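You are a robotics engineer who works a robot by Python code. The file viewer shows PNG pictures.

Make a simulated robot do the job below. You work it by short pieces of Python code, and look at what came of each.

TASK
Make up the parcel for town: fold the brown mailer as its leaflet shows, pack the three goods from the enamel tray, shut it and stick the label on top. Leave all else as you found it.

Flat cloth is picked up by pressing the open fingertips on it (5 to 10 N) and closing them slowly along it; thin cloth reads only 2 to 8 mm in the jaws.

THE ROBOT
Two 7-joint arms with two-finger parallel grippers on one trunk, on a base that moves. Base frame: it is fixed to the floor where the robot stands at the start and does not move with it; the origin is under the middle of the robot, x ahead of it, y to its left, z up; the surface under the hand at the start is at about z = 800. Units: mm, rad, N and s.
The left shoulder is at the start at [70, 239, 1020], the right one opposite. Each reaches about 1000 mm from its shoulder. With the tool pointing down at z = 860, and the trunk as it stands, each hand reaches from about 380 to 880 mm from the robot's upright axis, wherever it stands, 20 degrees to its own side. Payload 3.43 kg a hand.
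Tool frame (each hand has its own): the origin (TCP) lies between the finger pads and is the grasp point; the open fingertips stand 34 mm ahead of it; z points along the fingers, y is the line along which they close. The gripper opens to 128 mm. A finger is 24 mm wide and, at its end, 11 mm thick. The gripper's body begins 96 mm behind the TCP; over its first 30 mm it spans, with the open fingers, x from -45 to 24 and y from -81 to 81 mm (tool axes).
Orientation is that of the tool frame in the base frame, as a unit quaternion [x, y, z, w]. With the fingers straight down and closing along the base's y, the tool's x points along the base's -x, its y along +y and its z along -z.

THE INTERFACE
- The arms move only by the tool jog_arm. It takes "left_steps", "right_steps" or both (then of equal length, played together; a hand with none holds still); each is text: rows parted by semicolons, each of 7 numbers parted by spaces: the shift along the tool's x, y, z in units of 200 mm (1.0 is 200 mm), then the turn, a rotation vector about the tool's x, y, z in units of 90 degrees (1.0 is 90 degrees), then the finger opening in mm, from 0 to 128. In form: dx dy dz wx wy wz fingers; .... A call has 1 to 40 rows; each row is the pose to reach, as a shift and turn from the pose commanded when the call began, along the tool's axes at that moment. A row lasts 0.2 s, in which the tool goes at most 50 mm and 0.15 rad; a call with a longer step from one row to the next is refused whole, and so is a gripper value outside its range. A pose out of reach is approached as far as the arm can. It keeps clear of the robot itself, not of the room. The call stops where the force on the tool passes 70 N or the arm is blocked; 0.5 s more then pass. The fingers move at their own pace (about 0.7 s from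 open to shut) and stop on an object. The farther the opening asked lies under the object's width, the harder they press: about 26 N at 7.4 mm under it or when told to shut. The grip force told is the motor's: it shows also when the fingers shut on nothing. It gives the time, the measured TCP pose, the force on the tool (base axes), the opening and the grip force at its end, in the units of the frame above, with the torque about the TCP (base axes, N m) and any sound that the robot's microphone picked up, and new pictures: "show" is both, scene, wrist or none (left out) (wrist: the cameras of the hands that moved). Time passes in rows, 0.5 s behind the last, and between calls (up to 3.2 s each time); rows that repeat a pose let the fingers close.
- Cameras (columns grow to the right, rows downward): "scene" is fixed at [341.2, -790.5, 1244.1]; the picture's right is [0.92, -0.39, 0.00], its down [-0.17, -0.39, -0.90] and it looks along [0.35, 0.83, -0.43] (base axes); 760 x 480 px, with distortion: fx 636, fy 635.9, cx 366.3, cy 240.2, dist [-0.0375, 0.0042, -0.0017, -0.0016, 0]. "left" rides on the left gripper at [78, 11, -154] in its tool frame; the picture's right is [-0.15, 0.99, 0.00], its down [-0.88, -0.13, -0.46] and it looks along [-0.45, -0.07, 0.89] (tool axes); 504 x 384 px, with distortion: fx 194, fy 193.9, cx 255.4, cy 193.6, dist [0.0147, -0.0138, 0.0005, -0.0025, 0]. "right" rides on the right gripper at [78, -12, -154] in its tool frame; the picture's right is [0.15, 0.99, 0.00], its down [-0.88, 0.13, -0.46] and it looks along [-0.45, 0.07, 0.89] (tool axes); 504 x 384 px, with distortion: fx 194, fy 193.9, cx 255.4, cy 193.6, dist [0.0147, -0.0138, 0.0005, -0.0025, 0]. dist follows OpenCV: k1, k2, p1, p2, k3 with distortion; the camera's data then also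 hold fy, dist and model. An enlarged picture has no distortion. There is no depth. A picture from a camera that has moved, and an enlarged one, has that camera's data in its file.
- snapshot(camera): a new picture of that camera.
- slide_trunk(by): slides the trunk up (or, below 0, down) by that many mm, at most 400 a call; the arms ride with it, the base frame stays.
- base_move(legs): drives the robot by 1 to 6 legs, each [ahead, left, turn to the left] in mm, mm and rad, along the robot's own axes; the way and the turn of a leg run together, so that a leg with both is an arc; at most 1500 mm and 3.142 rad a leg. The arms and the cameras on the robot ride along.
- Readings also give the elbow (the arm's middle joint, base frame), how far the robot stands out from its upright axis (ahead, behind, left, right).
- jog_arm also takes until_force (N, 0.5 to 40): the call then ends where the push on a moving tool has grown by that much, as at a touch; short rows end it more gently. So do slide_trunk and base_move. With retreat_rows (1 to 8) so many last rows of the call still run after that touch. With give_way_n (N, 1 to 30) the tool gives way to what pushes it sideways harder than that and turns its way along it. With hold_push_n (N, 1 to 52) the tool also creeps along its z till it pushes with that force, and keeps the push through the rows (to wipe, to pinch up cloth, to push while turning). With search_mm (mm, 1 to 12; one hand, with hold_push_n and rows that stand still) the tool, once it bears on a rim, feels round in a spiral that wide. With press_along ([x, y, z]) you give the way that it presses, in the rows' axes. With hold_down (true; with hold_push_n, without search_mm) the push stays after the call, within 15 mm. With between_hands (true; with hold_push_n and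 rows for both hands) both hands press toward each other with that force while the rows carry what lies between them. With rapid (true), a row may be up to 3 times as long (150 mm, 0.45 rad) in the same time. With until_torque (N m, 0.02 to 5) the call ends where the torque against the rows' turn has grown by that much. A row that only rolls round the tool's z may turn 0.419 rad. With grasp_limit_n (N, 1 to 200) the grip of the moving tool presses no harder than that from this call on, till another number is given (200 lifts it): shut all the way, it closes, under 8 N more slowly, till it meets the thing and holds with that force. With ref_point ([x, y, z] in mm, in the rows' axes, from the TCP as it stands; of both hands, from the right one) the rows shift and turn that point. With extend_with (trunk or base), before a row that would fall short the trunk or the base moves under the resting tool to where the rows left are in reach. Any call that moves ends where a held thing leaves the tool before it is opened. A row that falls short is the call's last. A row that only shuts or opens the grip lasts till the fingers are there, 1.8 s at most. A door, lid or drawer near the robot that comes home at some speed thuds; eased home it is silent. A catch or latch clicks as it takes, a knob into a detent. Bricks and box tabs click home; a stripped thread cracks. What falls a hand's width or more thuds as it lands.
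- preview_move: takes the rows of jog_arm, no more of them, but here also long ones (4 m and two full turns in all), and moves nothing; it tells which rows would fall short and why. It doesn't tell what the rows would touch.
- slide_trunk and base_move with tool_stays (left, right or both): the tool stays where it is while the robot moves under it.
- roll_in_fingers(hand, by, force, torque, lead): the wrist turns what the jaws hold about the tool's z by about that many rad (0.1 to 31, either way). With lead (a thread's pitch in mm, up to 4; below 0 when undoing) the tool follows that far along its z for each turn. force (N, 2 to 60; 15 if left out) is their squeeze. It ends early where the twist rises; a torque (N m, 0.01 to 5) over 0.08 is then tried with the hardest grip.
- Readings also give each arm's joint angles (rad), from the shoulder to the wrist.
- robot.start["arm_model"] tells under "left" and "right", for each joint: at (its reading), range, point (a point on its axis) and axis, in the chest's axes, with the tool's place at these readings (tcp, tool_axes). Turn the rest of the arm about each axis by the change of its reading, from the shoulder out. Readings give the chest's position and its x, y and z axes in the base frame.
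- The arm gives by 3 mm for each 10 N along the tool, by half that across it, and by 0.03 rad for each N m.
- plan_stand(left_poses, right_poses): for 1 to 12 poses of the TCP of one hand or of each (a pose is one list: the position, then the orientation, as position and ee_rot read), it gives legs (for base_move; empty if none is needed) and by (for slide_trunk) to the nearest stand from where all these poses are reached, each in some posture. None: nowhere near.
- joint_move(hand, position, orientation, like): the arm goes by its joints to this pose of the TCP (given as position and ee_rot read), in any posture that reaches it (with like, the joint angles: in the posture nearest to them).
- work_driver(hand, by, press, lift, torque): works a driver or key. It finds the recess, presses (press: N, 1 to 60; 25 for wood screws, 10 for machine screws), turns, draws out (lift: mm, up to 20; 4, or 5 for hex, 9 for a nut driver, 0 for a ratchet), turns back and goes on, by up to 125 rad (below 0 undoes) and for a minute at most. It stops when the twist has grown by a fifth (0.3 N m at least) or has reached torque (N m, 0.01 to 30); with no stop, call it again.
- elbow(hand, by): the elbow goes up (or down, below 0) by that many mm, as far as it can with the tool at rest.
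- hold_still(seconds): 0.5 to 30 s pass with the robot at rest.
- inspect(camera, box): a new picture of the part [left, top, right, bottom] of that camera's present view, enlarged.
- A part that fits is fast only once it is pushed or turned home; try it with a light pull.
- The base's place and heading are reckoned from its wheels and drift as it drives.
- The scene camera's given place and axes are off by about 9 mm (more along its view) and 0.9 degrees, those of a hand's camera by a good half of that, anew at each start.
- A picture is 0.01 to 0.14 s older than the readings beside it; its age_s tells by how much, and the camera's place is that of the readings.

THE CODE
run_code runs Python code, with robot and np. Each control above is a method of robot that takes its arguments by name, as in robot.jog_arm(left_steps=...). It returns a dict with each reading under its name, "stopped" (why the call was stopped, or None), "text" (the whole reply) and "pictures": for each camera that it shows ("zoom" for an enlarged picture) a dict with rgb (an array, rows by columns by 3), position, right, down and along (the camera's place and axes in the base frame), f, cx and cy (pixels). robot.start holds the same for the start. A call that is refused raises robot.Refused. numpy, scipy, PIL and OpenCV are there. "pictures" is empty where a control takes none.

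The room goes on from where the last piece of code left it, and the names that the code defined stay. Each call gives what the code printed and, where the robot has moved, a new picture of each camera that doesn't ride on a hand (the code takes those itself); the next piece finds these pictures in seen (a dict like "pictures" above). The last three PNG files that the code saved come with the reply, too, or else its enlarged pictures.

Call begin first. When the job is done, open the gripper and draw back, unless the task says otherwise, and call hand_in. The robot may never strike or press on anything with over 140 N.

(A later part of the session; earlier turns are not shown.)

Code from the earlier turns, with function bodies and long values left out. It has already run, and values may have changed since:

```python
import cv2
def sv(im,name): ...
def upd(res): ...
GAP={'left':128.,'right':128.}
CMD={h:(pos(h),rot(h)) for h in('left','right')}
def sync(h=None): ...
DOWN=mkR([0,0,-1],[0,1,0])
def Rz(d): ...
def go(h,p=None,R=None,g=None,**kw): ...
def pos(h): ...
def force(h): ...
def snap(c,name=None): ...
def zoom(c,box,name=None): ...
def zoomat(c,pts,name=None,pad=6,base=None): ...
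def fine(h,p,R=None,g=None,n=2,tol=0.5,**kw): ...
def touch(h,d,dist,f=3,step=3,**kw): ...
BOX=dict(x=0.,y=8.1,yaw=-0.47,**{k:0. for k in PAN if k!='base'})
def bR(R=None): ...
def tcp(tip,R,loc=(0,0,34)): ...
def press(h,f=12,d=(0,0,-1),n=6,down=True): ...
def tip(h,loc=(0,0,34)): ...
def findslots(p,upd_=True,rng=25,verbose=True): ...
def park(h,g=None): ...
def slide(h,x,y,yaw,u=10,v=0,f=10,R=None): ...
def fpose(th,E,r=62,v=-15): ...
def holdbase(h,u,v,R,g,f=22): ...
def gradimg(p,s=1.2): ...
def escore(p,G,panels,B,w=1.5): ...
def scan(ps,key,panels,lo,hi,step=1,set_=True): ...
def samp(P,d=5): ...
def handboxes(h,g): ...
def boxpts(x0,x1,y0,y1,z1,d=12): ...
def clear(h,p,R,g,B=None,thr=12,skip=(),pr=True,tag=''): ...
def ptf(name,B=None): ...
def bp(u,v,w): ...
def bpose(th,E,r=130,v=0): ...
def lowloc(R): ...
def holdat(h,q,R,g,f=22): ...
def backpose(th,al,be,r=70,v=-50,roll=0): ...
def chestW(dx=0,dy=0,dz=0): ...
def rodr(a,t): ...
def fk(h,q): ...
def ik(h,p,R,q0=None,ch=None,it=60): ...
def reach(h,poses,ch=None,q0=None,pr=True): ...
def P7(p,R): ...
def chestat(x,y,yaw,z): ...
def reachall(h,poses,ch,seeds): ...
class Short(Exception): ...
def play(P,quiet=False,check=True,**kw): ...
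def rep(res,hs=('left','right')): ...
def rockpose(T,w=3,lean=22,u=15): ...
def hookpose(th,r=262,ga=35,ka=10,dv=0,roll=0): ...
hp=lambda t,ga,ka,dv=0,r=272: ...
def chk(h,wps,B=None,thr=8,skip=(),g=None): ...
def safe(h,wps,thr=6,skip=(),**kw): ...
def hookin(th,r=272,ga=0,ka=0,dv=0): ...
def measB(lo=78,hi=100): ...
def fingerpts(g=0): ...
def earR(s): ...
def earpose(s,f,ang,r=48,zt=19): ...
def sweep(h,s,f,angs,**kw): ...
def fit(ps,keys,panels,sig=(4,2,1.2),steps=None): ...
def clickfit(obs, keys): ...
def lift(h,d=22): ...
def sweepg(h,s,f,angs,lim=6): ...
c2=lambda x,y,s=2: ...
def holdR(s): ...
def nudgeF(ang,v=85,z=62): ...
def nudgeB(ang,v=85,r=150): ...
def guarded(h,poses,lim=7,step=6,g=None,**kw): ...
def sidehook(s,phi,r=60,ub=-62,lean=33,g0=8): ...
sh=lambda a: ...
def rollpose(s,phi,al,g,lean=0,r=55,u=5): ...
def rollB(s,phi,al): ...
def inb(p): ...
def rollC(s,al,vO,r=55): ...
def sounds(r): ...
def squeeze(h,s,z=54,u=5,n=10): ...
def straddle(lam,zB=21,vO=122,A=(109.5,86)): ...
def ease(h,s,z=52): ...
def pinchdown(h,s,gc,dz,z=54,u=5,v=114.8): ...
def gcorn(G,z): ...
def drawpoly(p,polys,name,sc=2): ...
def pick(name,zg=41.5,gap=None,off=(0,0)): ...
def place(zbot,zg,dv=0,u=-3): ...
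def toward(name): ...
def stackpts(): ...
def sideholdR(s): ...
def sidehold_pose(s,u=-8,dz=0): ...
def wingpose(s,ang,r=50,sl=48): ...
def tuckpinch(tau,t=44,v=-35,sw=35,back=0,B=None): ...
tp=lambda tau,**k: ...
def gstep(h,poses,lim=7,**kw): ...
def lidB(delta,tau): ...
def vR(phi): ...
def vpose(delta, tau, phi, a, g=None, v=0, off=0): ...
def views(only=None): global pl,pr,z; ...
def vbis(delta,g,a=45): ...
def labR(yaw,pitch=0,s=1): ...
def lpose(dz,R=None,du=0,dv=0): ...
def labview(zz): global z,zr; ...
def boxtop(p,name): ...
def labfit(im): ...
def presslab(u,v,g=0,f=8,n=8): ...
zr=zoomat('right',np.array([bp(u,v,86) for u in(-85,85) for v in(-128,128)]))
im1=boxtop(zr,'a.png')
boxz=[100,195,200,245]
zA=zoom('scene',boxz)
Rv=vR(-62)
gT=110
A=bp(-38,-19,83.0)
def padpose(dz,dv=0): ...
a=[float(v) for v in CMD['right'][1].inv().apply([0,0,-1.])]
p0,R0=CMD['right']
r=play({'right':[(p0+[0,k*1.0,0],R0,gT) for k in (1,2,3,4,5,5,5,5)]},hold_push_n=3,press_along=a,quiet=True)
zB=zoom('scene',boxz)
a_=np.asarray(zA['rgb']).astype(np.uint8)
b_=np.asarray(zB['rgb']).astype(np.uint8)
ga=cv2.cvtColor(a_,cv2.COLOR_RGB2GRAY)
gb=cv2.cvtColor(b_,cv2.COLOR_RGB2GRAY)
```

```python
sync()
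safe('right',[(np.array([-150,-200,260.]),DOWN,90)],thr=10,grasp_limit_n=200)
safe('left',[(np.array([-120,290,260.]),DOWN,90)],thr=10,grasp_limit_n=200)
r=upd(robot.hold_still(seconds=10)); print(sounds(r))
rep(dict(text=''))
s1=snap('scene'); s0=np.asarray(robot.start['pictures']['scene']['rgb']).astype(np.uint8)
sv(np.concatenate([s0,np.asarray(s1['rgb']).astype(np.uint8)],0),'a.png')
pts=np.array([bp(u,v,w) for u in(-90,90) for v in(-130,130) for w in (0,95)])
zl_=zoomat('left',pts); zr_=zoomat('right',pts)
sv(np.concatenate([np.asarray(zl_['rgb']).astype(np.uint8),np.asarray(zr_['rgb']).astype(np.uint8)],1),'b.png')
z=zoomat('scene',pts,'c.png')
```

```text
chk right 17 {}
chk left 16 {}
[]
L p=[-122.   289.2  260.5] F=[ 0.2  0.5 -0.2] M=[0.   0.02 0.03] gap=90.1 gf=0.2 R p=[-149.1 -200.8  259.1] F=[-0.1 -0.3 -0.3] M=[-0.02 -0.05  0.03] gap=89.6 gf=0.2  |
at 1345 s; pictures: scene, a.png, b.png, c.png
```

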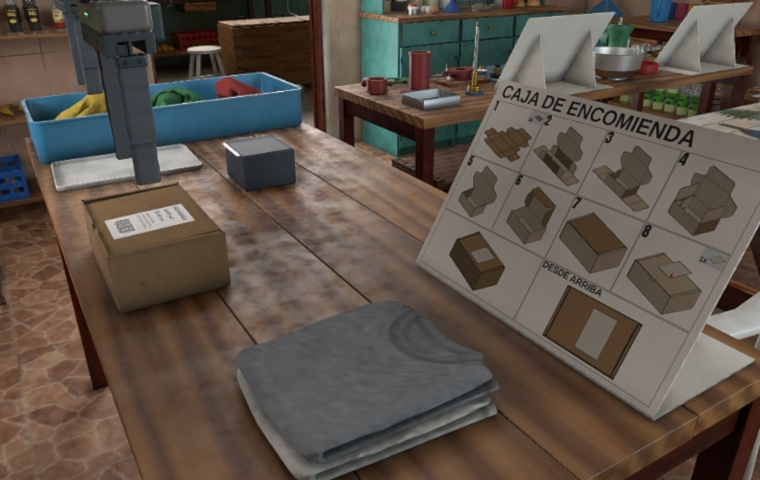

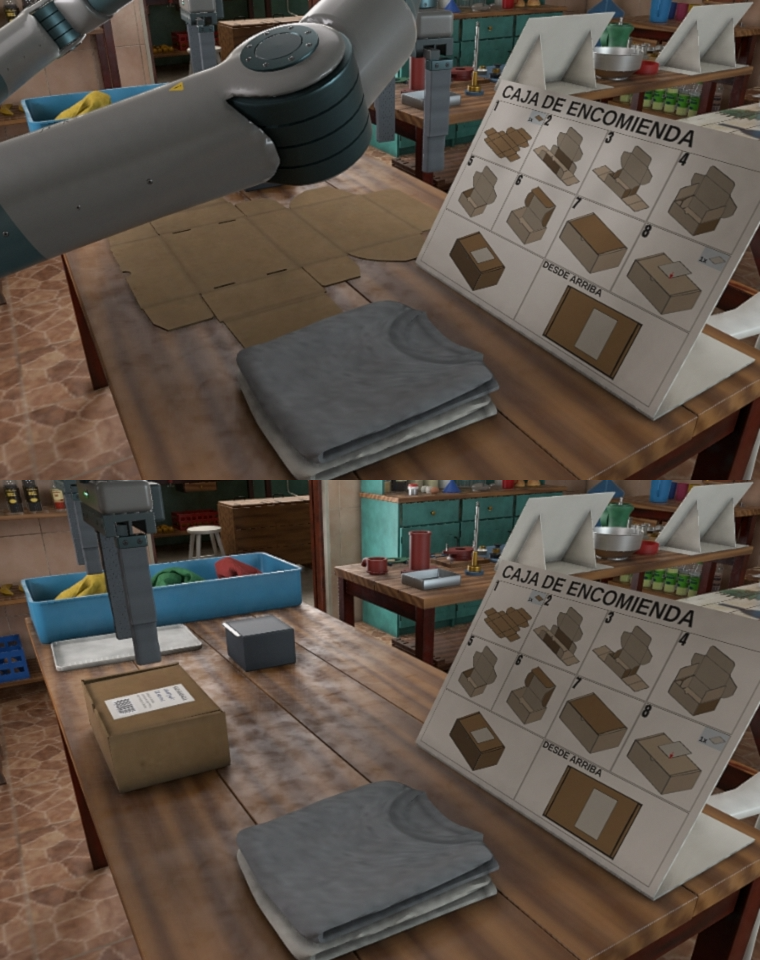

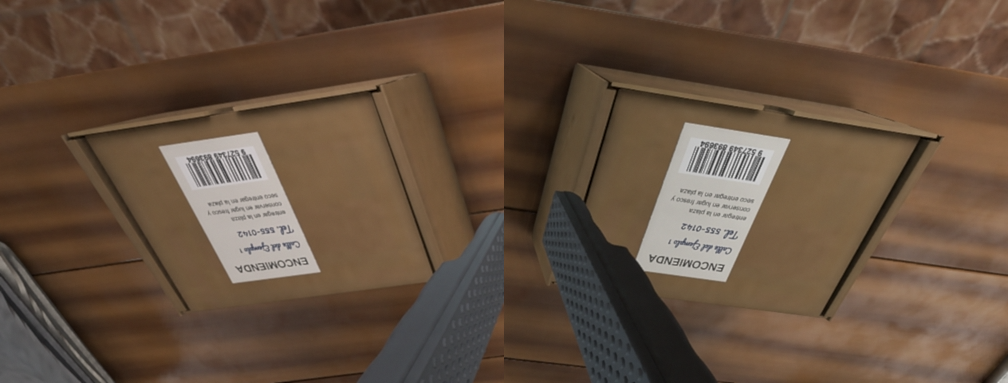

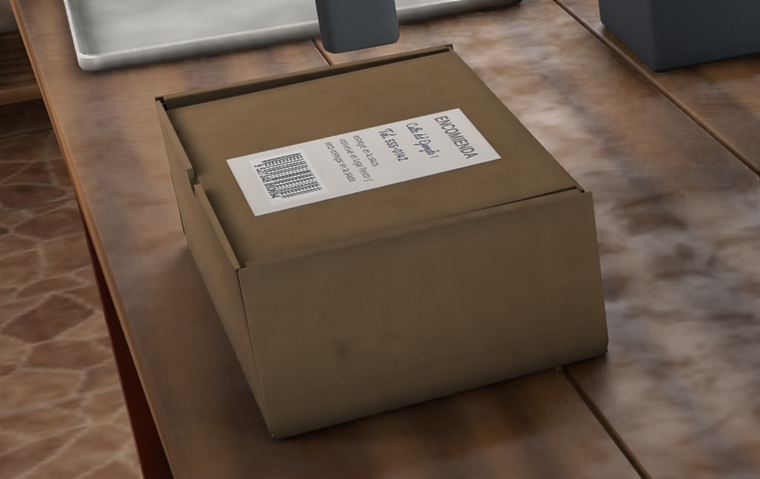

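Request:
hand_in()

```text
Handed in.
```

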